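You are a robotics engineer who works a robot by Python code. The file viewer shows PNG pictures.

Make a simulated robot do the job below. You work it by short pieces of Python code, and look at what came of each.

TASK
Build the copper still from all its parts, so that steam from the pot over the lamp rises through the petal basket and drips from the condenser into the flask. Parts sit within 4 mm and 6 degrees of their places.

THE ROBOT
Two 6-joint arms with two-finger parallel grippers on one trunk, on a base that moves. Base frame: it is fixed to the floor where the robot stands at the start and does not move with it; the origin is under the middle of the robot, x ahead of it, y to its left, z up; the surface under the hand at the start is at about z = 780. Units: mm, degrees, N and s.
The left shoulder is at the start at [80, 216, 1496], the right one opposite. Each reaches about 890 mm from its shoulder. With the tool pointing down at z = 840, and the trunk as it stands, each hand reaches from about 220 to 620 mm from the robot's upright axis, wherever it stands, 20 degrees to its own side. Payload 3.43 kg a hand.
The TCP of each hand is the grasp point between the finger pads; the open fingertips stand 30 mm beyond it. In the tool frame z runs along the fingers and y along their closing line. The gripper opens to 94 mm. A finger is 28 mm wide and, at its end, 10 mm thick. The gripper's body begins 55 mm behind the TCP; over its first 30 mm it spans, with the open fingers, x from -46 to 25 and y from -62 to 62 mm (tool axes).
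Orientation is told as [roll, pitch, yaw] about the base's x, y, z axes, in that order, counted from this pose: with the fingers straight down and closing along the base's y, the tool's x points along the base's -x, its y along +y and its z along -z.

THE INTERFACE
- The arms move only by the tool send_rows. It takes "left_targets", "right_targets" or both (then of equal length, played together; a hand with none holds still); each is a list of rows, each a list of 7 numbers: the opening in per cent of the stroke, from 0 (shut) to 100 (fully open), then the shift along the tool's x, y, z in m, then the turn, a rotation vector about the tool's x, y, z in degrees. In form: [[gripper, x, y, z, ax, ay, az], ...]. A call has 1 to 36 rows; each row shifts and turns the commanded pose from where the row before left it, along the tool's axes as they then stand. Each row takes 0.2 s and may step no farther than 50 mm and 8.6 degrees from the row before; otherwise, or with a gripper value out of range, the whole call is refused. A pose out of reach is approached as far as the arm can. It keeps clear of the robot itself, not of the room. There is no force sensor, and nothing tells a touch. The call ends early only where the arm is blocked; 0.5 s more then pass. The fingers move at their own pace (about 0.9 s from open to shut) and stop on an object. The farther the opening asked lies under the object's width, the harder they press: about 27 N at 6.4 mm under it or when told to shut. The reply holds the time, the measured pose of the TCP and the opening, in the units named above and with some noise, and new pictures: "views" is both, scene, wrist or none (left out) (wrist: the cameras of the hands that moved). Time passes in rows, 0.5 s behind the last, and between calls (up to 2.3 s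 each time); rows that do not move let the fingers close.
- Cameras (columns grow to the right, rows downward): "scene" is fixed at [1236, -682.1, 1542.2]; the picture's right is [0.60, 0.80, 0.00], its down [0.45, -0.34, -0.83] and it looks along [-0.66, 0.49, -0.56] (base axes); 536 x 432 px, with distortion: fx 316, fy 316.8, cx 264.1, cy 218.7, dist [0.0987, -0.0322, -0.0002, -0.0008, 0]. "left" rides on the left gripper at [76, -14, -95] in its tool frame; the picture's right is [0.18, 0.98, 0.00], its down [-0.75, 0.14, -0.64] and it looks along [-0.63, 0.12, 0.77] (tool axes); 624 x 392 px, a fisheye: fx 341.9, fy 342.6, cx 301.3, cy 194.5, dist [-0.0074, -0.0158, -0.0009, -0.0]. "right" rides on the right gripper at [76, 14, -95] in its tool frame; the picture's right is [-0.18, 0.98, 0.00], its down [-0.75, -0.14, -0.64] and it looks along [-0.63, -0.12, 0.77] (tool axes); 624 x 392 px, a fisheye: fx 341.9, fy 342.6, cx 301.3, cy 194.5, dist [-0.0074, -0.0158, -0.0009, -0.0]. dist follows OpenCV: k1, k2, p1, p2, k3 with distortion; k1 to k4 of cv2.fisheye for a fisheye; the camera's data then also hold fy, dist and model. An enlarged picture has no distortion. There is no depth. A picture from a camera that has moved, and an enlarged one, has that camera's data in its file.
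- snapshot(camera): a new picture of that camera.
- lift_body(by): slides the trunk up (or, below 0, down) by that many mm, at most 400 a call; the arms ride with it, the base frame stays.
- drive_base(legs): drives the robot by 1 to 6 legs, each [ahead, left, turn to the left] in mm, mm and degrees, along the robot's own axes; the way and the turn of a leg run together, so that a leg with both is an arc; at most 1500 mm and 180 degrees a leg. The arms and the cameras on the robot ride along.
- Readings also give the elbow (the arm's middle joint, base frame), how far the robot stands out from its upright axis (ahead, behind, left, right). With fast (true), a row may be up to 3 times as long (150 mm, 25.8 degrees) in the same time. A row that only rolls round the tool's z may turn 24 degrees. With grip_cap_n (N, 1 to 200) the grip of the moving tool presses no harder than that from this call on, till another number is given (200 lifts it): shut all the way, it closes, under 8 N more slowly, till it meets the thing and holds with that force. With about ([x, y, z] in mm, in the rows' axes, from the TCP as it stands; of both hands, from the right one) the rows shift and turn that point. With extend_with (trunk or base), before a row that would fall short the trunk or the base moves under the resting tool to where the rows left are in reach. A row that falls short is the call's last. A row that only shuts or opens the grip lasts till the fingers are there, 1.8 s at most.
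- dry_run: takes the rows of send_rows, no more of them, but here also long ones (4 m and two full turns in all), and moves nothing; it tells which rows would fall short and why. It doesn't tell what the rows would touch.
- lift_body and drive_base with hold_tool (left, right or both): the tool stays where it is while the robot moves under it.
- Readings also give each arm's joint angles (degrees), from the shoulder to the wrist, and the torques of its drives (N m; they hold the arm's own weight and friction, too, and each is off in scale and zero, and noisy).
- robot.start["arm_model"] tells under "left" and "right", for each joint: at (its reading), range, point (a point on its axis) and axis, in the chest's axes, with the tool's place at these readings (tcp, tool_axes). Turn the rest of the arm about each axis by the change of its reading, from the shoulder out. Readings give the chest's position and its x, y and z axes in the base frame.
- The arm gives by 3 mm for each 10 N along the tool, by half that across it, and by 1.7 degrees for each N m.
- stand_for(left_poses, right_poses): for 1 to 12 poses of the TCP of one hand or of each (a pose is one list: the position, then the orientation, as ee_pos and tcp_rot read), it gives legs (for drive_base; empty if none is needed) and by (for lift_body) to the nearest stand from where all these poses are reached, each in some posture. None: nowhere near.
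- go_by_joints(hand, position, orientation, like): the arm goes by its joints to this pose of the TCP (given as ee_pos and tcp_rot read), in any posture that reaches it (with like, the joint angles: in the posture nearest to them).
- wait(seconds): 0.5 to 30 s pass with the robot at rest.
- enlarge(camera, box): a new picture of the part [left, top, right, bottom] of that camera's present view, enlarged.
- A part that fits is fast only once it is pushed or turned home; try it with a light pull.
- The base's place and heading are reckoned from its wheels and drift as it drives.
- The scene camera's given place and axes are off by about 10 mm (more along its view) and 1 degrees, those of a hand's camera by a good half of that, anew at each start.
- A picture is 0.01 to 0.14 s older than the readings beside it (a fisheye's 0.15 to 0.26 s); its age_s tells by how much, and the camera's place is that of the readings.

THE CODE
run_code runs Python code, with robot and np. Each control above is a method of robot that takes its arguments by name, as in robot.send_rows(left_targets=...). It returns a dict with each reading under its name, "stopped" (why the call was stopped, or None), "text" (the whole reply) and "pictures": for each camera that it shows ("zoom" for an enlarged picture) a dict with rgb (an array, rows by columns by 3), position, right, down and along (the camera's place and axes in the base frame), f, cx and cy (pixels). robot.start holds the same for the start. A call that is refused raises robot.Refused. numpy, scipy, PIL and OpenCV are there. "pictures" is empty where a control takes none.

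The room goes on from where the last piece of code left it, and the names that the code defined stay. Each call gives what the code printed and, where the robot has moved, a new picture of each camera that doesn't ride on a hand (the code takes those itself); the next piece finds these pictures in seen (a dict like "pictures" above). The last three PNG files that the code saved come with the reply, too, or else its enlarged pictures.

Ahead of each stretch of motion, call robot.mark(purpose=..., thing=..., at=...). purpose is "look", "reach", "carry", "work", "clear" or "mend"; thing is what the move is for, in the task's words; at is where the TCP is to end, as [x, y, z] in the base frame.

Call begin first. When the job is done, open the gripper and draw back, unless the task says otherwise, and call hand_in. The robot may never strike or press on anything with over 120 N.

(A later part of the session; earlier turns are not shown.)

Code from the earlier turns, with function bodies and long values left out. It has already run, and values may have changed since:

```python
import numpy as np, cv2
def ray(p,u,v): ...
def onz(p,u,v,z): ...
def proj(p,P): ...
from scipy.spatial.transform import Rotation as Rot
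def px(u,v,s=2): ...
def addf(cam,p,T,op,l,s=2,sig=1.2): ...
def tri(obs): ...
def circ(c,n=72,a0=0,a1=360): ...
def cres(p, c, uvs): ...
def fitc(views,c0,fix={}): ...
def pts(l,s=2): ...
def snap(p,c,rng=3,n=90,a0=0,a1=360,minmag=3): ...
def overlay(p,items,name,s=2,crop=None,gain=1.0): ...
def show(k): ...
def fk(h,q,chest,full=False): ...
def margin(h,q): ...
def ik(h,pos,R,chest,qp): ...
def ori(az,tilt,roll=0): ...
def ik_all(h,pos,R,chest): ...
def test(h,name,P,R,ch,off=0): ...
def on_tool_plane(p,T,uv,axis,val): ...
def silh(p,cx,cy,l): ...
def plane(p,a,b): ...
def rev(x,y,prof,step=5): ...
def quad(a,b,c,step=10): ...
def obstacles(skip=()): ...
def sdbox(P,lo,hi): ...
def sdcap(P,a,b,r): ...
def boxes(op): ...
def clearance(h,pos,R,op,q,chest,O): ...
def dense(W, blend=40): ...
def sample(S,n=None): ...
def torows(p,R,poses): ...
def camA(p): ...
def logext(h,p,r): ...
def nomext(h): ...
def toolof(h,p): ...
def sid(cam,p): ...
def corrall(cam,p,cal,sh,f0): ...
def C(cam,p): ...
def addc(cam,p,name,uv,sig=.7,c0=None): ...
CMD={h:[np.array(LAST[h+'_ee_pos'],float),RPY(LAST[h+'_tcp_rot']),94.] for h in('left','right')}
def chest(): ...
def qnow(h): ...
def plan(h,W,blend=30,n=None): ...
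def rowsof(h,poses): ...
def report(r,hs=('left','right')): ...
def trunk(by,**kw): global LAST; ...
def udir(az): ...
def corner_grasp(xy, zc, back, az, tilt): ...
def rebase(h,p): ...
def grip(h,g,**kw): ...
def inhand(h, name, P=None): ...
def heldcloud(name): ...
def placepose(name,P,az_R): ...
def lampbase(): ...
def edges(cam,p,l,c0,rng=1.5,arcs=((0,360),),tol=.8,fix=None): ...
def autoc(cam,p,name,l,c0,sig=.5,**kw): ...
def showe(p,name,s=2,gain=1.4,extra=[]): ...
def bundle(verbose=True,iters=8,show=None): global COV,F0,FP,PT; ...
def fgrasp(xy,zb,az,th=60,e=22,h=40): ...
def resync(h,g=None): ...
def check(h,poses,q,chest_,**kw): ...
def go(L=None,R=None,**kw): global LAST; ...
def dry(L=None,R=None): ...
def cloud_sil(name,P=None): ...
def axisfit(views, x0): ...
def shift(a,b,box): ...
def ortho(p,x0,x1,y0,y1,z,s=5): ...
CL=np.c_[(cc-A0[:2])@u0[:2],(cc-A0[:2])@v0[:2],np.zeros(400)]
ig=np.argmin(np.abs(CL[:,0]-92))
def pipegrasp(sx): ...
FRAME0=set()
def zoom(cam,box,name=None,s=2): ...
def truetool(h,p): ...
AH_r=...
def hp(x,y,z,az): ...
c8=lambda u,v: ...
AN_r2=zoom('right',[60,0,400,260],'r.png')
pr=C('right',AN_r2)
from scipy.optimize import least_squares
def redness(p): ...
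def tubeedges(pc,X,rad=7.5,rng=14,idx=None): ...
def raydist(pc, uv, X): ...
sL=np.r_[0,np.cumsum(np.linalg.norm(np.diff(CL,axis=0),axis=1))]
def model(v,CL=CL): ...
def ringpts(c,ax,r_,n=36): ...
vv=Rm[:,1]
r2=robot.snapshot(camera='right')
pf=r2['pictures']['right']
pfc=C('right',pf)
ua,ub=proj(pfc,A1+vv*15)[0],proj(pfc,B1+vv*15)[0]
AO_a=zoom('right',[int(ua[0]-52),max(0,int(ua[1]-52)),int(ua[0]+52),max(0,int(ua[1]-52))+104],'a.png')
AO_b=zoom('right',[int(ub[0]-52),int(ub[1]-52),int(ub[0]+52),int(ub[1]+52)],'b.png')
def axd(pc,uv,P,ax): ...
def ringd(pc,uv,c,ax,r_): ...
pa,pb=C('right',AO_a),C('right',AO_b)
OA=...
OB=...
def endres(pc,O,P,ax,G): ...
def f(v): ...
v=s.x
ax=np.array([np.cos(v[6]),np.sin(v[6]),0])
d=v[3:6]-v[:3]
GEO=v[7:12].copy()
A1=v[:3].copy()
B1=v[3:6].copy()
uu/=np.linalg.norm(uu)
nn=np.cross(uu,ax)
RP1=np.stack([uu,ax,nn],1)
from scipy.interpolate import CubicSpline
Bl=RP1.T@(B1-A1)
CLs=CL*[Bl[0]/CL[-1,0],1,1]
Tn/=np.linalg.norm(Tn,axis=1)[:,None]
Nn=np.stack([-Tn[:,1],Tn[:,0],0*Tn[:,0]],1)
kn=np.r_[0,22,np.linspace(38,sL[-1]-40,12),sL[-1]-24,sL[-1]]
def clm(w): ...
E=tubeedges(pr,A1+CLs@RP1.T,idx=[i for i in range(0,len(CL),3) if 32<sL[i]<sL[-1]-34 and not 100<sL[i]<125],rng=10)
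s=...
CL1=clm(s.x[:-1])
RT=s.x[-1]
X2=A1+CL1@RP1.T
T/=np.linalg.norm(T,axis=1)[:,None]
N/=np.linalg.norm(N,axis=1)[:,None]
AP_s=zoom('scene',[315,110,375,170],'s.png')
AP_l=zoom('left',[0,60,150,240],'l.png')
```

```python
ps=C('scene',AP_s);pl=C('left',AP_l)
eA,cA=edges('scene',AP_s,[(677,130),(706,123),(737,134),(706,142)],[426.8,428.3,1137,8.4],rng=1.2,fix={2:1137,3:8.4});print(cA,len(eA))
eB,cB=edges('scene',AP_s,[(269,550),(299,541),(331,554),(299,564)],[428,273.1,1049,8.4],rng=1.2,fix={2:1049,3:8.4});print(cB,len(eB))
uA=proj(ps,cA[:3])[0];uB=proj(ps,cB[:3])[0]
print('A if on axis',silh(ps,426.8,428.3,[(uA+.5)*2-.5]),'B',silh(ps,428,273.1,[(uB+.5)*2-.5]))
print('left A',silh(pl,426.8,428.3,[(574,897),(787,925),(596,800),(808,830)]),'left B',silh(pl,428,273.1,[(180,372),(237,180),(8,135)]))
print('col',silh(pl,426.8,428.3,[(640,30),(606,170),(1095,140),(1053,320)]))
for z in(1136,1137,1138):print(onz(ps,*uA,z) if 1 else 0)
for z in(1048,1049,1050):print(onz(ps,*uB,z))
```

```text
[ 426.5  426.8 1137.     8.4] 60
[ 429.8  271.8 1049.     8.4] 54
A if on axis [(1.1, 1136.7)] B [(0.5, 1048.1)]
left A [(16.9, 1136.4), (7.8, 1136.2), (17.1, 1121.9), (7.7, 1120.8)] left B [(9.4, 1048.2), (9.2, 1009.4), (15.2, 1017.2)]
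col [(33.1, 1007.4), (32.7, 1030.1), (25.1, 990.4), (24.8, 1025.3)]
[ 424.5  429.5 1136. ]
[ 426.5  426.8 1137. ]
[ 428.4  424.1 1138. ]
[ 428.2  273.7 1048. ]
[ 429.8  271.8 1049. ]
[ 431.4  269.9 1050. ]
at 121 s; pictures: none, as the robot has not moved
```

```python
SA=np.array([425.9,427.6,1136.6]);SB=np.array([428.4,273.4,1048.2])
tg1=CL1[ig+18]-CL1[ig-18];tg1/=np.linalg.norm(tg1)
x=-tg1;z=np.array([0,0,-1.]);Rg=np.stack([x,np.cross(z,x),z],1);g=(CL1[ig]+.5*(CL1[ig+18]+CL1[ig-18]))/2+[0,0,22.4]
Rq=RP1@Rg;azq=np.degrees(np.arctan2(-Rq[1,0],-Rq[0,0]));RQ=ori(azq,0);pQ=A1+RP1@g;print(pQ,azq)
Pt,Rt=truetool('right',AN_r2)
Rb=Rot.from_matrix([Rt,truetool('right',AH_r)[1],CMD['right'][1]]).mean().as_matrix()
print(Rot.from_matrix(Rb@CMD['right'][1].T).as_rotvec(degrees=True))
# final frame
dv=SB-SA;u_=np.array([dv[0],dv[1],0]);u_/=np.linalg.norm(u_);RPF=np.stack([u_,[0,0,1.],np.cross(u_,[0,0,1.])],1)
def pipecloud(CLx):
    out=[]
    Tn=np.gradient(CLx,axis=0)
    for i in range(0,len(CLx),4):out.append(ringpts(CLx[i],Tn[i],7.8 if (sL[i]<14 or sL[i]>sL[-1]-14) else 10,10))
    return np.concatenate(out)
pc_=(pipecloud(CL1)-g)@Rg
def pipepose(Atip,RP=None):
    RP=RPF if RP is None else RP
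    return Atip+RP@g,RP@Rg
pF,RF=pipepose(SA+[0,0,8]);print(pF,RF)
q0=ik('right',pQ,RQ,np.array(chest(),float),qnow('right'));print(q0)
for q in ik_all('right',pF,RF,np.array(chest(),float)) : print(np.round(q) if not isinstance(q,tuple) else q)
print(list(obstacles().keys()))
print([j['range'] for j in robot.start['arm_model']['right']['joints']] if 'joints' in robot.start['arm_model']['right'] else robot.start['arm_model']['right'])
```

```text
[378.1  52.2 812.1] 53.61149831091467
[ 0.1  0.1 -0.1]
[ 405.   334.8 1190.4] [[-0.   0.   1. ]
 [ 0.8 -0.6  0. ]
 [ 0.6  0.8  0. ]]
[ -6.5   9.8   0.   63.2   0.  -73.  -47.1]
[ -57.    5.    0.  101.  -80.  -58. -159.]
[-57.   5.   0. 101. 100.  58.  21.]
['lamp', 'flask', 'pot', 'col', 'bas', 'head', 'con', 'tripod', 'cring', 'plate', 'board', 'tray', 'pipe']
{'at': [14.22, -2.86, 0.0, 114.26, -0.02, -111.39, -14.24], 'range': [[-107.0, 107.0], [-66.0, 124.0], [0.0, 0.0], [2.0, 147.0], [-164.0, 164.0], [-115.0, 115.0], [-172.0, 172.0]], 'point': [[79.6, -215.6, 102.1], [79.6, -215.6, 0.2], [74.4, -214.3, -108.4], [98.0, -220.2, -363.6], [202.9, -246.8, -361.0], [397.7, -296.2, -282.1], [397.7, -296.2, -352.1]], 'axis': [[0.0002, 0.0, -1.0], [-0.2457, -0.9693, 0.0], [0.0, 0.0, 0.0], [-0.2457, -0.9693, 0.0], [0.9024, -0.2288, 0.3651], [-0.2459, -0.9693, 0.0004], [0.0004, -0.0005, -1.0]], 'slides': [False, False, False, False, False, False, False], 'tcp': [397.8, -296.3, -487.1], 'tool_axes': [[-1.0, -0.0001, -0.0004], [-0.0001, 1.0, -0.0005], [0.0004, -0.0005, -1.0]]}
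at 121 s; pictures: none, as the robot has not moved
```

```python
ch=np.array(chest(),float)
qF=ik('right',pF,RF,ch,np.array([-57,5,0,101,-80,-58,-159.]))
def carryW(p_start,R_start):
    qa=ik('right',p_start+[0,0,60],R_start,ch,q0)
    W=[(p_start+[0,0,45],R_start,0,25)]
    for s_,P in((.15,(380,58,930)),(.35,(388,80,1030)),(.55,(396,120,1120)),(.75,(402,180,1190)),(.92,(404,260,1222)),):
        W.append((np.array(P,float),fk('right',qa+s_*(qF-qa),ch)[1],0,45))
    W+=[(pF+[0,-8,26],RF,0,35),(pF,RF,0,14)]
    return W
Wc=carryW(pQ,RQ)
Lc=sample(dense([(pQ,RQ,0,0)]+Wc,30))
q=check('right',Lc,q0,ch,skip=['pipe'],held=(15,pc_),thr=60)
qq=q0
for p_,R_2,_ in Lc:
    qq=ik('right',p_,R_2,ch,qq);Xh=pc_@R_2.T+p_;print(p_.round(),qq.round(),Xh.min(0).round(),Xh.max(0).round())
```

```text
right 30 rows; joint margin 7 (25, array([ -53.,    2.,    0.,  113.,  -70.,  -61., -165.])) max step 6 end q [ -57.    5.    0.  101.  -80.  -58. -159.] 
    {'table': (10.3, 'tip+', 0), 'held-head': (6.9, '', 29), 'held-con': (8.9, '', 29), 'held-cring': (40.6, '', 8)}
    mast dist (184, 29, 'fore')
[378.  52. 820.] [ -6.   9.   0.  66.   0. -75. -47.] [347. -50. 788.] [507. 132. 808.]
[378.  52. 842.] [ -6.   8.   0.  72.  -0. -79. -47.] [347. -50. 810.] [507. 132. 830.]
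[378.  53. 865.] [ -7.   6.   0.  78.  -1. -83. -49.] [350. -48. 832.] [504. 138. 855.]
[379.  54. 884.] [ -9.   5.   0.  83.  -5. -85. -54.] [357. -45. 850.] [497. 150. 880.]
[379.  56. 903.] [-11.   3.   0.  88.  -8. -87. -59.] [363. -40. 867.] [488. 163. 906.]
[380.  58. 922.] [-13.   2.   0.  92. -11. -88. -64.] [368. -34. 884.] [478. 175. 931.]
[381.  61. 942.] [-15.   1.   0.  97. -14. -89. -69.] [373. -26. 899.] [475. 186. 957.]
[383.  65. 961.] [-17.   0.   0. 100. -17. -90. -74.] [378. -16. 914.] [482. 197. 982.]
[384.  69. 981.] [-19.  -1.   0. 104. -20. -90. -80.] [380.  -6. 928.] [ 488.  205. 1008.]
[ 386.   74. 1001.] [-21.  -1.   0. 107. -23. -91. -86.] [379.   4. 942.] [ 493.  211. 1033.]
[ 387.   78. 1020.] [-23.  -2.   0. 110. -26. -90. -92.] [377.  15. 954.] [ 496.  215. 1058.]
[ 389.   84. 1039.] [-25.  -2.   0. 113. -28. -90. -97.] [374.  28. 964.] [ 497.  219. 1081.]
[ 390.   92. 1057.] [ -27.   -3.    0.  115.  -32.  -90. -103.] [371.  42. 973.] [ 497.  222. 1103.]
[ 392.  100. 1075.] [ -29.   -3.    0.  117.  -35.  -89. -109.] [368.  57. 982.] [ 495.  223. 1125.]
[ 394.  108. 1093.] [ -31.   -3.    0.  119.  -37.  -88. -115.] [365.  72. 990.] [ 492.  223. 1146.]
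[ 395.  116. 1111.] [ -33.   -3.    0.  121.  -40.  -87. -121.] [362.  86. 999.] [ 489.  222. 1165.]
[ 397.  126. 1127.] [ -35.   -3.    0.  122.  -42.  -85. -126.] [ 361.  102. 1007.] [ 486.  221. 1183.]
[ 398.  139. 1142.] [ -38.   -3.    0.  122.  -46.  -83. -131.] [ 360.  119. 1012.] [ 483.  220. 1197.]
[ 399.  151. 1156.] [ -40.   -3.    0.  123.  -48.  -81. -137.] [ 360.  134. 1020.] [ 478.  236. 1212.]
[ 400.  164. 1171.] [ -41.   -3.    0.  123.  -51.  -79. -142.] [ 362.  148. 1028.] [ 473.  256. 1226.]
[ 402.  176. 1185.] [ -43.   -3.    0.  124.  -53.  -76. -148.] [ 366.  157. 1038.] [ 468.  275. 1238.]
[ 402.  194. 1195.] [ -45.   -2.    0.  123.  -56.  -73. -152.] [ 372.  168. 1046.] [ 462.  296. 1247.]
[ 403.  214. 1203.] [ -48.   -2.    0.  121.  -59.  -70. -156.] [ 379.  180. 1053.] [ 457.  319. 1252.]
[ 403.  234. 1212.] [ -49.   -1.    0.  119.  -62.  -67. -159.] [ 387.  191. 1062.] [ 451.  340. 1258.]
[ 404.  255. 1219.] [ -51.    0.    0.  117.  -65.  -64. -163.] [ 396.  204. 1072.] [ 445.  361. 1261.]
[ 404.  284. 1220.] [ -53.    2.    0.  113.  -70.  -61. -165.] [ 406.  224. 1079.] [ 441.  388. 1259.]
[ 405.  316. 1216.] [ -56.    4.    0.  107.  -75.  -59. -165.] [ 415.  247. 1081.] [ 438.  419. 1251.]
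[ 405.  330. 1207.] [ -57.    5.    0.  104.  -78.  -58. -163.] [ 416.  258. 1074.] [ 438.  433. 1241.]
[ 405.  333. 1195.] [ -57.    5.    0.  102.  -79.  -58. -160.] [ 416.  261. 1062.] [ 438.  437. 1229.]
[ 405.  335. 1190.] [ -57.    5.    0.  101.  -80.  -58. -159.] [ 416.  263. 1058.] [ 438.  438. 1224.]
at 121 s; pictures: none, as the robot has not moved
```

```python
def carryW(p_start,R_start,pF=pF,RF=RF):
    qa=ik('right',p_start+[0,0,60],R_start,ch,q0);qF=ik('right',pF,RF,ch,np.array([-57,5,0,101,-80,-58,-159.]))
    W=[(p_start+[0,0,45],R_start,0,25)]
    for s_,P in((.13,(380,56,935)),(.33,(386,72,1045)),(.53,(394,110,1140)),(.72,(402,180,1205)),(.88,(405,262,1230))):
        W.append((np.array(P,float),fk('right',qa+s_*(qF-qa),ch)[1],0,45))
    W+=[(pF+[0,-5,28],RF,0,28),(pF,RF,0,14)]
    return W
Lc=sample(dense([(pQ,RQ,0,0)]+carryW(pQ,RQ),30))
q=check('right',Lc,q0,ch,skip=['pipe'],held=(15,pc_),thr=60)
from scipy.spatial import cKDTree
O=obstacles(['pipe']);trs={k:cKDTree(O[k]) for k in('con','head','cring','board','flask','plate')}
qq=q0
for p_,R_2,_ in Lc:
    qq=ik('right',p_,R_2,ch,qq);Xh=pc_@R_2.T+p_;print(p_.round(),qq.round(),{k:int(t.query(Xh)[0].min()) for k,t in trs.items() if t.query(Xh)[0].min()<90})
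CMD['right']=[Pt.copy(),Rb,42]
Ld=plan('right',[(pQ+[0,0,25],RQ,36,25),(pQ,RQ,34,14)],20)
print(len(Ld));dry(R=Ld[1::2]+[Ld[-1]]+Lc)
```

```text
right 30 rows; joint margin 7 (26, array([ -56.,    5.,    0.,  106.,  -75.,  -59., -165.])) max step 7 end q [ -57.    5.    0.  101.  -80.  -58. -159.] 
    {'table': (10.7, 'tip+', 0), 'held-head': (6.9, '', 29), 'held-con': (8.9, '', 29), 'held-cring': (54.4, '', 7)}
    mast dist (184, 28, 'fore')
[378.  52. 821.] [ -6.   9.   0.  66.   0. -75. -47.] {'board': 72, 'plate': 73}
[378.  52. 844.] [ -7.   8.   0.  72.  -0. -80. -47.] {'board': 78, 'plate': 75}
[378.  53. 868.] [ -7.   6.   0.  78.  -2. -84. -49.] {'plate': 80}
[379.  54. 892.] [ -9.   4.   0.  85.  -5. -86. -54.] {'plate': 85}
[380.  55. 917.] [-11.   3.   0.  91.  -8. -89. -60.] {'con': 81, 'cring': 84}
[380.  57. 940.] [-13.   2.   0.  96. -11. -91. -65.] {'con': 65, 'cring': 70}
[381.  60. 962.] [-15.   1.   0. 100. -14. -92. -71.] {'con': 51, 'cring': 59}
[383.  63. 984.] [-17.   0.   0. 104. -18. -93. -77.] {'con': 39, 'cring': 54}
[ 384.   66. 1006.] [-19.  -1.   0. 108. -21. -94. -83.] {'con': 30, 'cring': 57}
[ 385.   70. 1029.] [-20.  -1.   0. 112. -23. -94. -89.] {'con': 26, 'cring': 66}
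[ 386.   74. 1050.] [-22.  -2.   0. 115. -26. -94. -96.] {'con': 25, 'cring': 76}
[ 388.   82. 1069.] [ -25.   -2.    0.  117.  -29.  -94. -102.] {'con': 25, 'cring': 85}
[ 390.   90. 1089.] [ -27.   -2.    0.  119.  -33.  -93. -108.] {'con': 27}
[ 391.   97. 1108.] [ -29.   -2.    0.  122.  -35.  -93. -114.] {'con': 31}
[ 393.  105. 1128.] [ -31.   -2.    0.  124.  -37.  -91. -121.] {'con': 39}
[ 395.  116. 1145.] [ -33.   -2.    0.  125.  -40.  -90. -127.] {'con': 45}
[ 396.  131. 1160.] [ -36.   -1.    0.  125.  -44.  -88. -132.] {'con': 48}
[ 398.  147. 1174.] [ -39.   -1.    0.  125.  -47.  -86. -137.] {'con': 51}
[ 400.  162. 1188.] [ -41.   -1.    0.  125.  -49.  -84. -142.] {'con': 56}
[ 402.  178. 1202.] [ -43.   -0.    0.  125.  -51.  -81. -148.] {'con': 60}
[ 403.  199. 1211.] [ -46.    1.    0.  124.  -54.  -78. -152.] {'con': 55}
[ 404.  221. 1218.] [ -48.    1.    0.  122.  -58.  -75. -156.] {'con': 49}
[ 404.  243. 1224.] [ -50.    2.    0.  119.  -61.  -72. -159.] {'con': 44}
[ 405.  265. 1228.] [ -52.    3.    0.  117.  -64.  -68. -163.] {'con': 40, 'head': 84}
[ 405.  285. 1226.] [ -54.    4.    0.  114.  -68.  -65. -164.] {'con': 35, 'head': 66}
[ 405.  306. 1223.] [ -55.    4.    0.  110.  -72.  -62. -164.] {'con': 34, 'head': 50}
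[ 405.  324. 1218.] [ -56.    5.    0.  106.  -75.  -59. -165.] {'con': 34, 'head': 36}
[ 405.  332. 1208.] [ -57.    5.    0.  104.  -78.  -58. -163.] {'con': 26, 'head': 24}
[ 405.  334. 1195.] [ -57.    5.    0.  101.  -79.  -58. -160.] {'con': 13, 'head': 11}
[ 405.  335. 1190.] [ -57.    5.    0.  101.  -80.  -58. -159.] {'con': 8, 'head': 6}
5
right hand would fall short: row 32, 33 (row 32: the arm would meet the robot's body; short by 5.0 mm and 0.0 degrees; no clear posture reaches the last pose from here; it does with the base 71.0 mm ahead and 71.0 to the left; it does with the tool turned by [0.0, 12.0, 10.0] degrees about the base axes; with extend_with the robot looks for a place from which the rows are in reach)
at 121 s; pictures: scene
```

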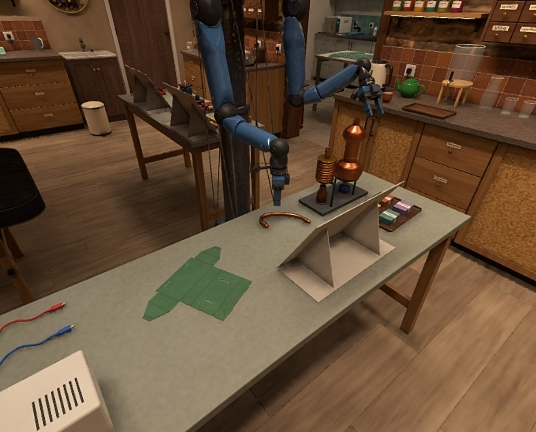

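```python
def grasp1(i,t):
    tg_=CL1[i+18]-CL1[i-18];tg_/=np.linalg.norm(tg_)
    x=-tg_;z=np.array([0,0,-1.]);R_=np.stack([x,np.cross(z,x),z],1)@Rot.from_euler('y',t,degrees=True).as_matrix()
    c=(CL1[i]+.5*(CL1[i+18]+CL1[i-18]))/2
    # lowest fingertip corner 2.5 mm above the table (pipe plane is 10.3 above it); pad's end centred on c along the tangent
    tipc=c+[0,0,-10.3+2.5+14*abs(np.sin(np.radians(t)))]
    return tipc-30*R_[:,2],R_
def mastd(q):
    J=fk('right',q,ch,True)[2]
    return min(sdcap(np.array([[ch[0],ch[1],0.]]),a*[1,1,0],b*[1,1,0],0)[0] for a,b in((J[1],J[3]),(J[3],J[5]))),J[3].round(),J[5].round()
AFs=SA-[0,0,15.5]
for i in(197,225,250,275):
    for t in(0,12,20):
        g_,Rg_=grasp1(i,t);p_,R_2=AFs+RPF@g_,RPF@Rg_
        q=ik('right',p_,R_2,ch,qF);qp=ik('right',A1+RP1@g_,RP1@Rg_,ch,q0)
        Aloc=Rg_.T@(-g_)
        print(i,t,CL1[i].round(),p_.round(),None if q is None else (q.round(),mastd(q)),'pick',None if qp is None else qp.round(),'A in tool',Aloc.round())
print(CL1.mean(0))
```

```text
197 0 [93. 46.  0.] [ 405.  335. 1167.] (array([ -57.,    5.,    0.,   97.,  -82.,  -57., -154.]), (np.float64(184.30474865119564), array([  27.,   65., 1138.]), array([ 200.,  332., 1167.]))) pick [ -7.  10.   0.  63.  -0. -73. -47.] A in tool [ 42. -94.  22.]
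197 12 [93. 46.  0.] [ 403.  330. 1163.] (array([ -53.,   -0.,    0.,   97.,  -94.,  -43., -143.]), (np.float64(192.72551949195295), array([  12.,   38., 1134.]), array([ 203.,  294., 1136.]))) pick [-11.  17.   0.  52.  -8. -79. -40.] A in tool [ 42. -94.  34.]
197 20 [93. 46.  0.] [ 402.  327. 1160.] (array([ -50.,   -2.,    0.,   96., -107.,  -34., -129.]), (np.float64(199.8723977280599), array([   5.,   26., 1133.]), array([ 211.,  270., 1115.]))) pick [-14.  24.   0.  40. -13. -80. -35.] A in tool [ 40. -94.  42.]
225 0 [108.  31.   0.] [ 405.  319. 1152.] (array([ -56.,    3.,    0.,   97.,  -83.,  -55., -147.]), (np.float64(187.5375171882833), array([  20.,   52., 1136.]), array([ 200.,  316., 1152.]))) pick [ -9.  13.   0.  59.  -0. -72. -40.] A in tool [ 56. -98.  22.]
225 12 [108.  31.   0.] [ 403.  314. 1148.] (array([ -52.,   -2.,    0.,   96.,  -98.,  -42., -133.]), (np.float64(195.63042733596123), array([   6.,   29., 1133.]), array([ 203.,  281., 1118.]))) pick [-13.  21.   0.  46.  -8. -77. -34.] A in tool [ 56. -98.  37.]
225 20 [108.  31.   0.] [ 403.  311. 1145.] (array([ -49.,   -3.,    0.,   93., -114.,  -35., -118.]), (np.float64(202.44109285144776), array([   0.,   20., 1133.]), array([ 211.,  258., 1096.]))) pick [-15.  31.   0.  27. -12. -75. -29.] A in tool [ 54. -98.  46.]
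250 0 [122.  18.   0.] [ 406.  305. 1139.] (array([ -54.,    1.,    0.,   97.,  -85.,  -54., -142.]), (np.float64(190.3572271203676), array([  14.,   42., 1135.]), array([ 201.,  302., 1139.]))) pick [-10.  16.   0.  55.  -0. -70. -36.] A in tool [  70. -101.   22.]
250 12 [122.  18.   0.] [ 403.  301. 1134.] (array([ -51.,   -3.,    0.,   94., -102.,  -42., -126.]), (np.float64(198.23407808187147), array([   2.,   23., 1133.]), array([ 203.,  269., 1103.]))) pick [-14.  26.   0.  38.  -7. -74. -30.] A in tool [  70. -101.   40.]
250 20 [122.  18.   0.] [ 403.  298. 1131.] (array([ -47.,   -4.,    0.,   91., -119.,  -36., -109.]), (np.float64(204.7942363599447), array([  -3.,   16., 1132.]), array([ 211.,  248., 1080.]))) pick None A in tool [  67. -101.   51.]
275 0 [135.   3.   0.] [ 406.  293. 1124.] (array([ -53.,   -1.,    0.,   96.,  -86.,  -52., -133.]), (np.float64(193.0537021695675), array([   9.,   34., 1134.]), array([ 201.,  290., 1124.]))) pick [-12.  20.   0.  49.  -0. -69. -28.] A in tool [  78. -109.   22.]
275 12 [135.   3.   0.] [ 404.  289. 1119.] (array([ -50.,   -4.,    0.,   92., -106.,  -43., -114.]), (np.float64(200.11861706612606), array([  -1.,   19., 1132.]), array([ 204.,  260., 1084.]))) pick [-15.  35.   0.  22.  -6. -68. -23.] A in tool [  77. -109.   41.]
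275 20 [135.   3.   0.] [ 403.  287. 1116.] (array([ -47.,   -4.,    0.,   88., -125.,  -40.,  -97.]), (np.float64(206.0626676468892), array([  -3.,   16., 1132.]), array([ 211.,  242., 1059.]))) pick None A in tool [  74. -109.   54.]
[85.  16.3  0. ]
at 121 s; pictures: none, as the robot has not moved
```

```python
def seq(i,t,extra=(0,0,0)):
    global q0
    g_,Rg_=grasp1(i,t);pq,Rq=A1+RP1@g_,RP1@Rg_;p_,R_2=SA+[0,0,8]+RPF@g_+extra,RPF@Rg_
    Lc=sample(dense([(pq,Rq,0,0)]+carryW(pq,Rq,p_,R_2),30))
    return [(pq,Rq,34)]+Lc[1::2]+[Lc[-1],(p_-[0,0,12],R_2,0),(p_-[0,0,25],R_2,0)]
for i,t,ex in((197,0,(0,0,0)),(197,8,(0,0,0)),(197,12,(0,0,0)),(197,12,(-8,8,0)),(197,12,(-25,0,0)),(215,10,(0,0,0)),(235,0,(0,0,0))):
    S_=seq(i,t,np.array(ex));print(i,t,ex,len(S_));dry(R=S_)
```

```text
197 0 (0, 0, 0) 19
right hand would fall short: row 16, 17, 18, 19 (row 16: the arm would meet the robot's body; short by 10.0 mm and 0.0 degrees; no clear posture reaches the last pose from here; it does with the base 71.0 mm ahead and 71.0 to the left; it does with the tool turned by [0.0, 12.0, 10.0] degrees about the base axes; with extend_with the robot looks for a place from which the rows are in reach)
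197 8 (0, 0, 0) 19
every row is in reach
197 12 (0, 0, 0) 19
every row is in reach
197 12 (-8, 8, 0) 19
every row is in reach
197 12 (-25, 0, 0) 19
every row is in reach
215 10 (0, 0, 0) 19
every row is in reach
235 0 (0, 0, 0) 19
every row is in reach
at 121 s; pictures: scene
```

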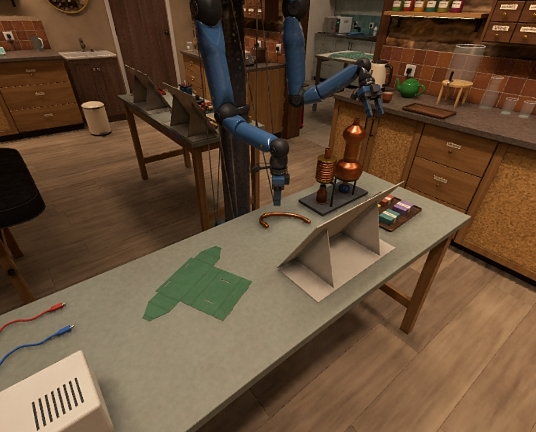

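```python
IG=210;g,Rg=grasp1(IG,12);g=g-[0,0,.3]
pQ,RQ=A1+RP1@g,RP1@Rg;print(pQ,RQ)
pc_=(pipecloud(CL1)-g)@Rg
pF,RF=pipepose(SA+[0,0,8])
q0=ik('right',pQ,RQ,ch,qnow('right'))
Lc=sample(dense([(pQ,RQ,0,0)]+carryW(pQ,RQ,pF,RF),30))
q=check('right',Lc+[(pF-[0,0,23],RF,0)],q0,ch,skip=['pipe'],held=(15,pc_),thr=60)
Ld=plan('right',[(pQ+[0,0,28],RQ,36,25),(pQ,RQ,34,14)],20)
check('right',Ld,qnow('right'),ch,thr=40);print(len(Ld),CMD['right'][0]);dry(R=Ld)
```

```text
[388.1  65.  813.8] [[-0.6 -0.8 -0.1]
 [-0.8  0.6 -0.2]
 [ 0.2 -0.  -1. ]]
right 32 rows; joint margin 19 (7, array([-21.,   2.,   0., 100., -27., -96., -69.])) max step 9 end q [ -53.   -1.    0.   96.  -96.  -42. -138.] 
    {'table': (9.7, 'tip+', 0), 'held-head': (1.0, '', 31), 'held-con': (1.4, '', 31)}
    mast dist (194, 29, 'fore')
right 6 rows; joint margin 28 (0, array([ -8.,   7.,   0.,  78.,  -2., -87., -43.])) max step 9 end q [-12.  19.   0.  49.  -8. -78. -37.] 
    {'pipe': (-3.4, 'tip-', 4), 'table': (1.4, 'tip+', 5)}
    mast dist (230, 5, 'upper')
6 [376.5  52.1 880.9]
every row is in reach
at 121 s; pictures: scene
```

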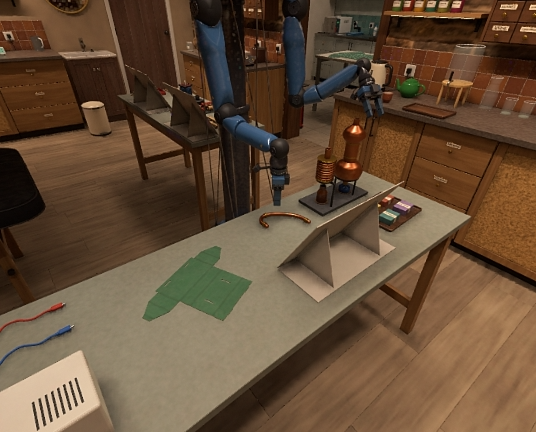

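```python
g=g+[0,0,.4];pQ=A1+RP1@g
Ld=plan('right',[(pQ+[0,0,28],RQ,36,25),(pQ,RQ,34,13)],20)
robot.mark(purpose='reach',thing='swan-neck pipe',at=[float(v) for v in pQ])
r=go(R=Ld)
AQ_r=zoom('right',[20,0,400,300],'r.png')
AQ_s=zoom('scene',[255,185,320,240],'s.png')
pr2=C('right',AQ_r);X2=A1+CL1@RP1.T;T=np.gradient(X2,axis=0);T/=np.linalg.norm(T,axis=1)[:,None];N=np.cross(T,X2-pr2['position']);N/=np.linalg.norm(N,axis=1)[:,None]
overlay(pr2,[X2[IG-18:IG+19],(X2+RT*N)[::4],(X2-RT*N)[::4],np.concatenate([ringpts(P+ax*h,ax,r_) for P in(A1,B1) for h,r_ in((0,GEO[4]),(GEO[2],GEO[1]),(GEO[3],GEO[1]))])],'r.png',gain=1.3)
```

```text
t 123.1 stopped None
right [389.8  65.4 814.2] err [1.7 0.4 0. ] rot err [0.1 0.1 0. ] open 34.4 q [-12.  19.   0.  49.  -8. -78. -37.] tq [-0.42, 15.5, -0.62, 6.02, -0.11, -0.1, -0.02]
chest [-89.5, 224.2, 1496.3]
at 123 s; pictures: scene, s.png, r.png
```

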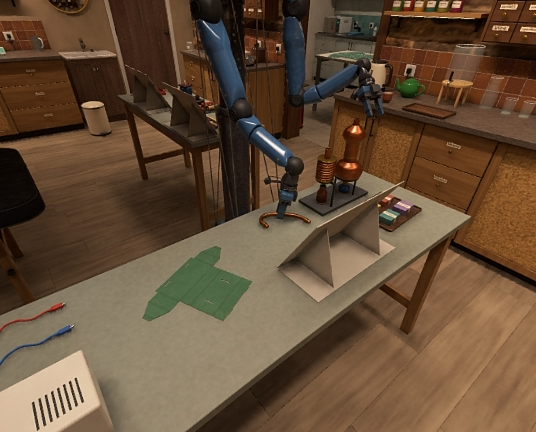

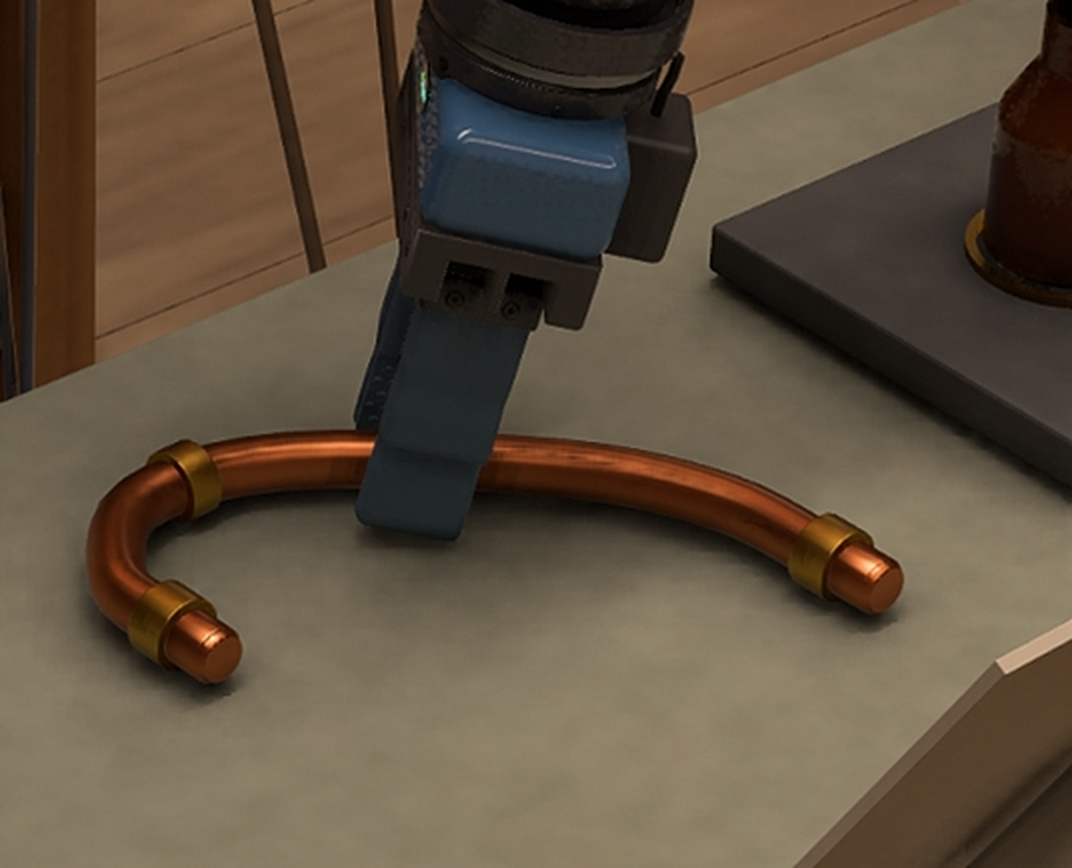

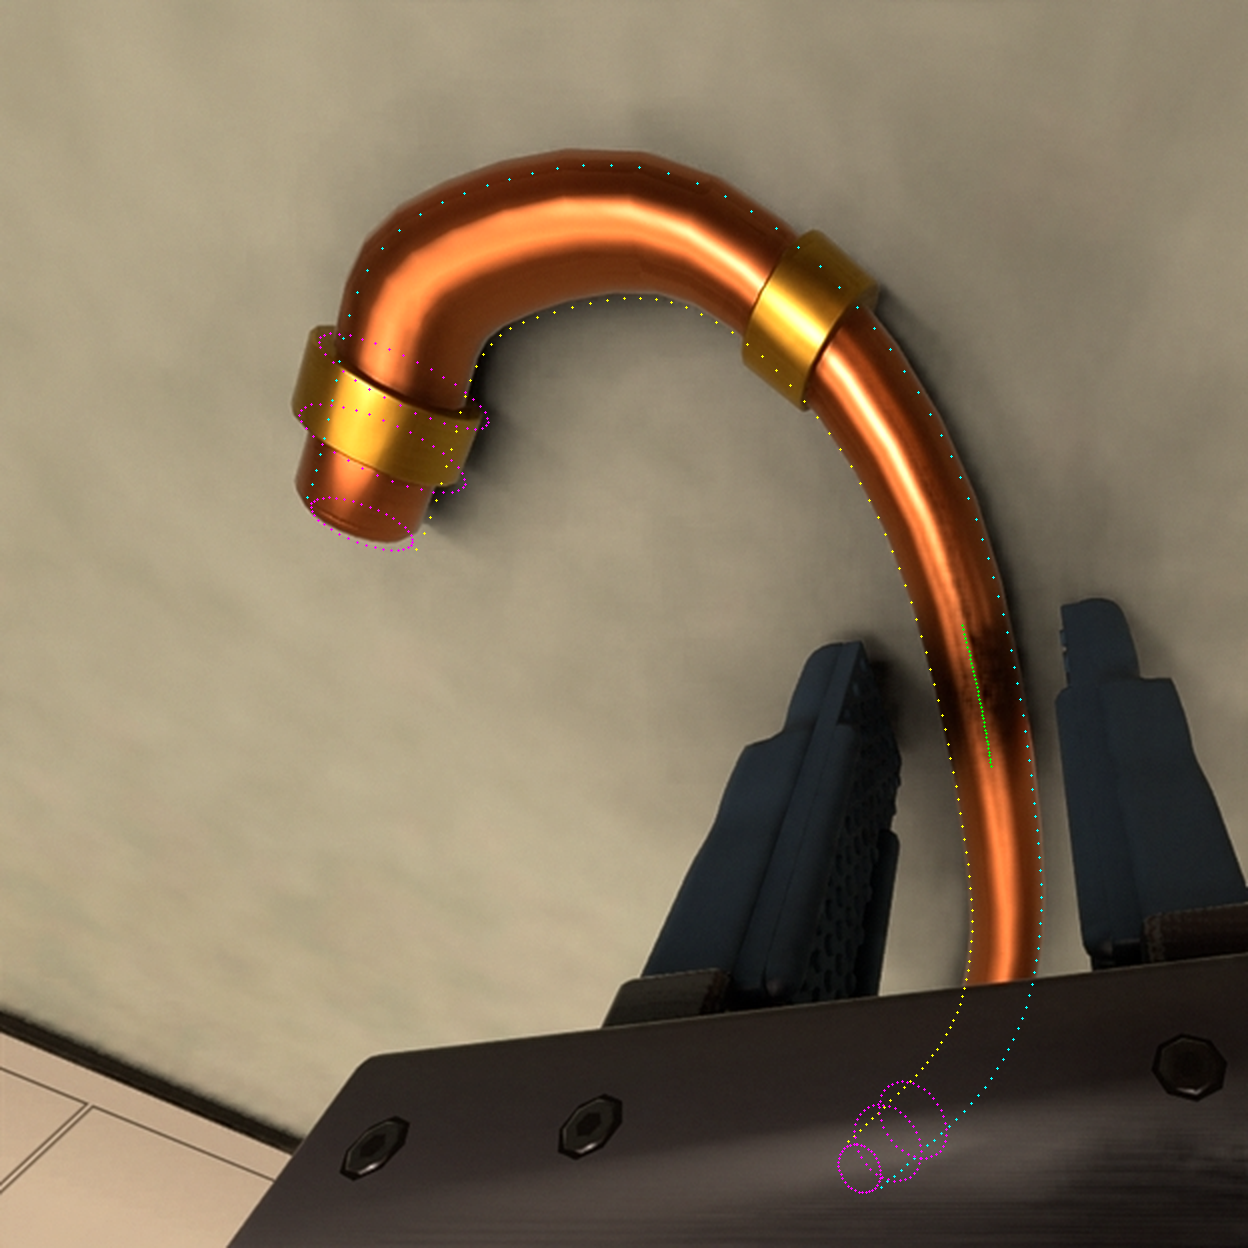

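```python
r=grip('right',0)
AR_r=zoom('right',[20,0,400,300],'r.png')
AR_s=zoom('scene',[255,185,320,240],'s.png')
AR_a=zoom('right',[10,20,150,160],'a.png')
```

```text
t 123.8 stopped None
right [389.7  65.6 813.9] err [ 1.6  0.6 -0.3] rot err [-0.1 -0.2 -0. ] open 15.5 q [-12.  19.   0.  50.  -8. -78. -37.] tq [-0.63, 14.88, -0.58, 6.34, -0.08, -0.14, -0.01]
chest [-89.7, 224.2, 1496.3]
at 124 s; pictures: scene, r.png, s.png, a.png
```

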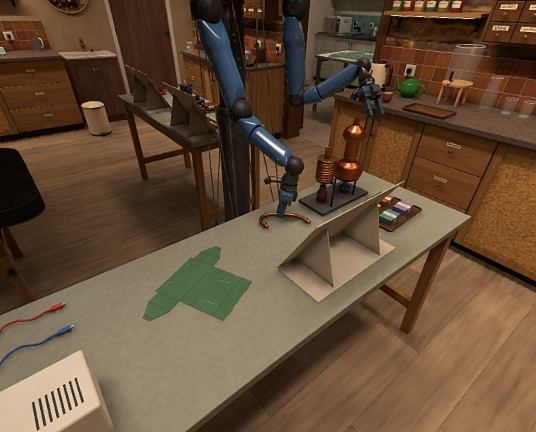

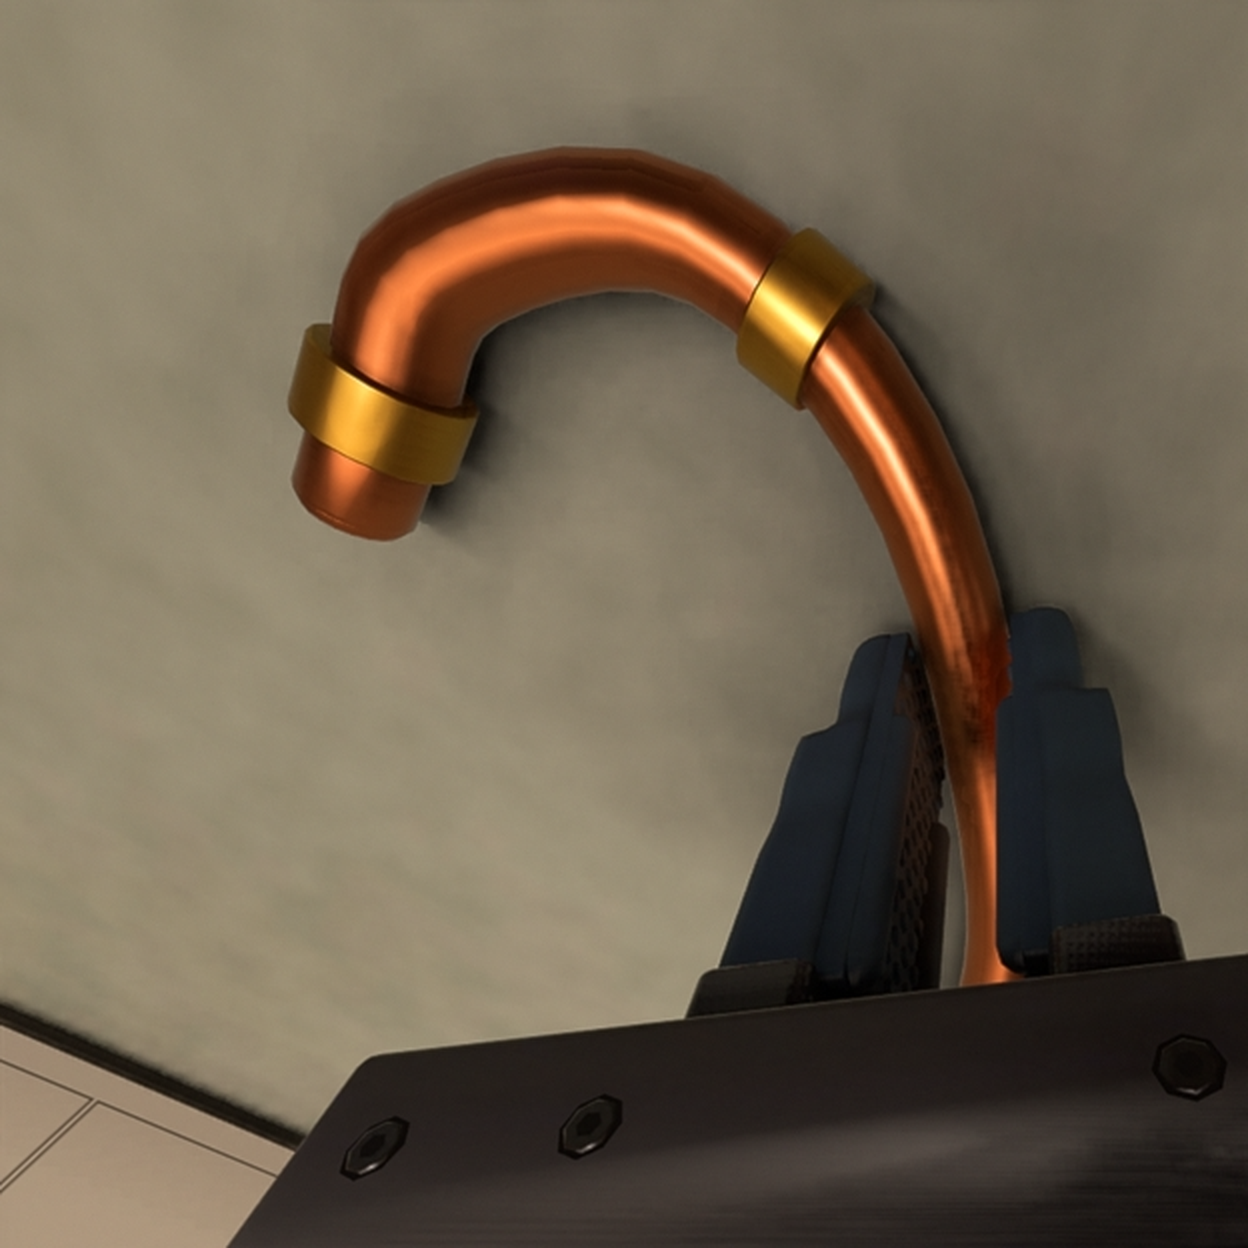

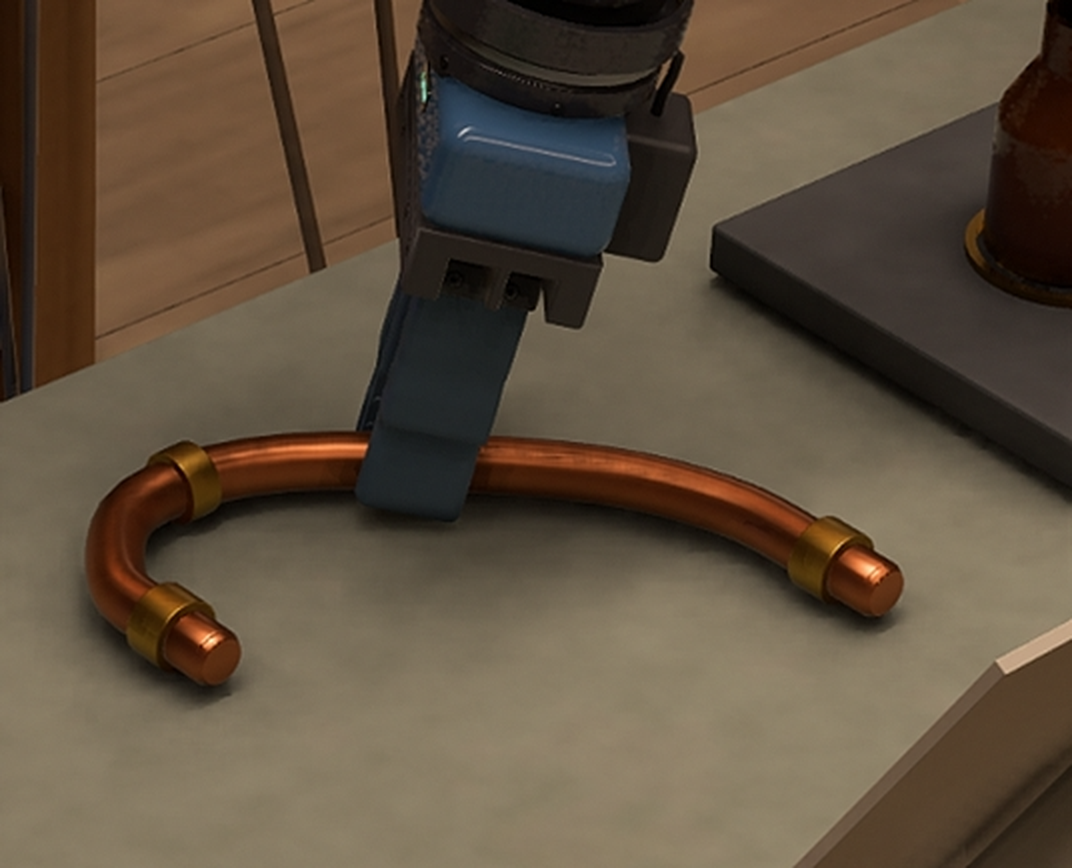

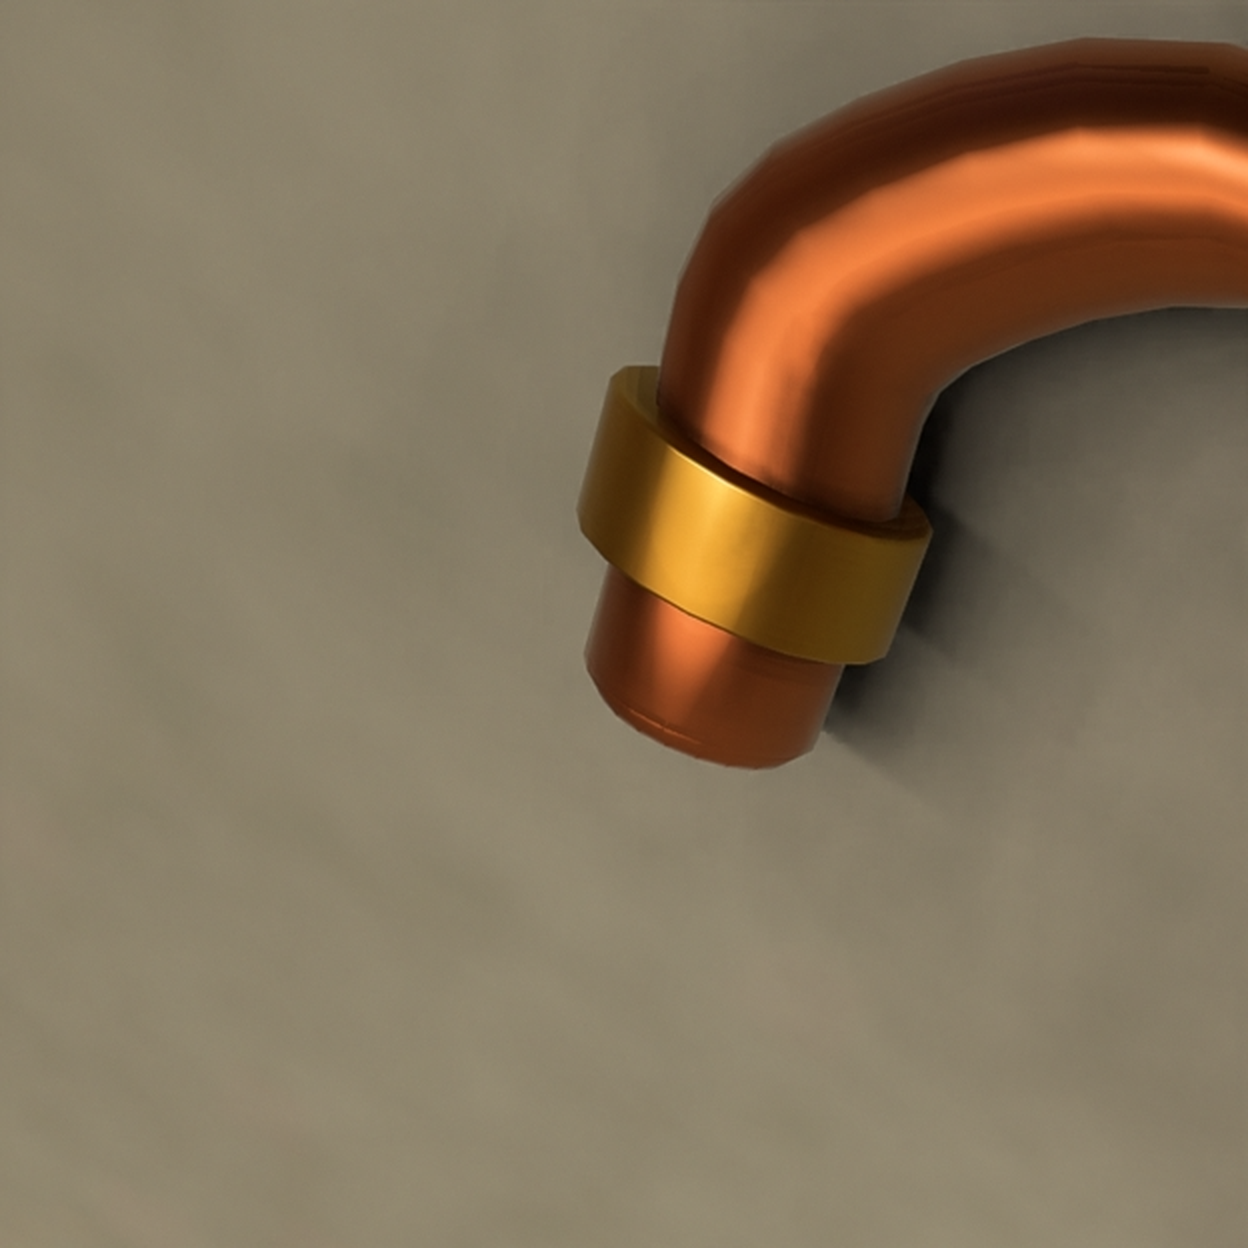

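```python
pa2=C('right',AR_a);pr2=C('right',AR_r);Pt,Rt=truetool('right',AR_r)
OA2=dict(sp=pts([(606,570),(587,645),(843,668),(818,738)]),co=pts([(609,385),(579,500),(928,545),(890,648)]),lo=pts([(581,532),(608,562),(680,609),(770,649),(845,663)]),up=pts([(635,410),(680,452),(740,488),(830,527),(895,540)]),tip=pts([(630,725),(690,756),(755,769)]))
def pose6(v,A=A1,RP=RP1,c=None):
    c=A+RP@CL1[IG] if c is None else c;Rm=Rot.from_rotvec(np.radians(v[3:6])).as_matrix();return Rm@(A-c)+c+v[:3],Rm@RP
vv6=np.array([0,-1.,1,0,0,0])
for it in range(2):
    A_,R_2=pose6(vv6);E2=tubeedges(pr2,A_+CL1@R_2.T,idx=[i for i in range(0,len(CL),3) if 32<sL[i]<140 and not 98<sL[i]<127],rng=12)
    def f(v):
        A_,R_2=pose6(v);return np.r_[endres(pa2,OA2,A_,R_2[:,1],GEO),(raydist(pr2,E2[:,2:4],A_+CL1@R_2.T)-RT)*.6,v[3:5]*.8,v[:3]*.05]
    s=least_squares(f,vv6,loss='soft_l1',f_scale=.2);vv6=s.x;print(vv6.round(2),np.median(np.abs(s.fun)),np.abs(s.fun[:21]).max())
A_,R_2=pose6(vv6)
g_m=R_2.T@(Pt-A_);Rg_m=R_2.T@Rt
print(g,g_m,Rot.from_matrix(Rg_m@Rg.T).as_rotvec(degrees=True))
print('tube centre in tool',Rg_m.T@(CL1[IG]-g_m))
```

```text
[ 0.6  1.1  0.8  0.2  0.2 -0.4] 0.07782865614683701 0.21178471192476392
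[ 0.7  1.3  1.1  0.2  0.3 -0.6] 0.07528633586917718 0.21770514348334974
[104.6  35.   24.6] [104.5  34.7  22.9] [-0.5  0.3  0.6]
tube centre in tool [ 1.4  0.8 23.7]
at 124 s; pictures: none, as the robot has not moved
```

```python
g_n,Rg_n=g.copy(),Rg.copy()
g=(g_n+g_m)/2;Rg=Rot.from_matrix([Rg_n,Rg_m]).mean().as_matrix();pc_=(pipecloud(CL1)-g)@Rg
pF,RF=pipepose(SA+[0,0,11])
c=CMD['right'];Lc=plan('right',carryW(c[0],c[1],pF,RF),30)
q=check('right',Lc,qnow('right'),ch,skip=['pipe'],held=(15,pc_),thr=60)
qq=qnow('right');print([int(trs['con'].query(pc_@R_2.T+p_)[0].min()) for p_,R_2,_ in Lc],[int(trs['board'].query(pc_@R_2.T+p_)[0].min()) for p_,R_2,_ in Lc])
rr=np.array(rowsof('right',Lc));print(np.linalg.norm(rr[:,1:4],axis=1).max(),np.linalg.norm(rr[:,4:],axis=1).max())
t_=robot.dry_run(right_targets=rowsof('right',Lc))['text'];print(t_)
assert q is not None and 'every row is in reach' in t_
robot.mark(purpose='carry',thing='swan-neck pipe',at=[float(v) for v in pF-[0,0,25]])
r=go(R=Lc)
AS_r=zoom('right',[20,0,400,300],'r.png')
AS_s=zoom('scene',[310,100,380,170],'s.png')
AS_a=zoom('right',[10,20,150,160],'a.png')
```

```text
right 31 rows; joint margin 18 (26, array([ -52.,   -1.,    0.,  110.,  -79.,  -46., -154.])) max step 9 end q [ -53.   -1.    0.  101.  -90.  -42. -146.] 
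    {'table': (10.1, 'tip+', 0), 'held-head': (9.9, '', 30), 'held-con': (11.9, '', 30)}
    mast dist (194, 30, 'fore')
[155, 140, 124, 107, 91, 79, 66, 54, 44, 38, 34, 32, 34, 39, 48, 55, 58, 60, 60, 60, 58, 53, 50, 48, 46, 42, 39, 38, 28, 16, 11] [71, 77, 93, 115, 138, 160, 179, 198, 213, 225, 237, 248, 261, 274, 287, 299, 310, 320, 327, 330, 330, 327, 323, 320, 315, 307, 300, 293, 286, 279, 276]
0.02410622396220293 7.60659220788219
every row is in reach
t 130.4 stopped None
right [ 404.1  323.8 1182.8] err [0.2 1.1 0.3] rot err [ 0.2 -0.2  0.1] open 15.4 q [ -53.   -1.    0.  101.  -90.  -42. -146.] tq [-1.0, 11.67, -0.57, 9.14, -0.91, 0.08, -0.03]
chest [-89.5, 224.3, 1496.3]
at 130 s; pictures: scene, r.png, s.png, a.png
```

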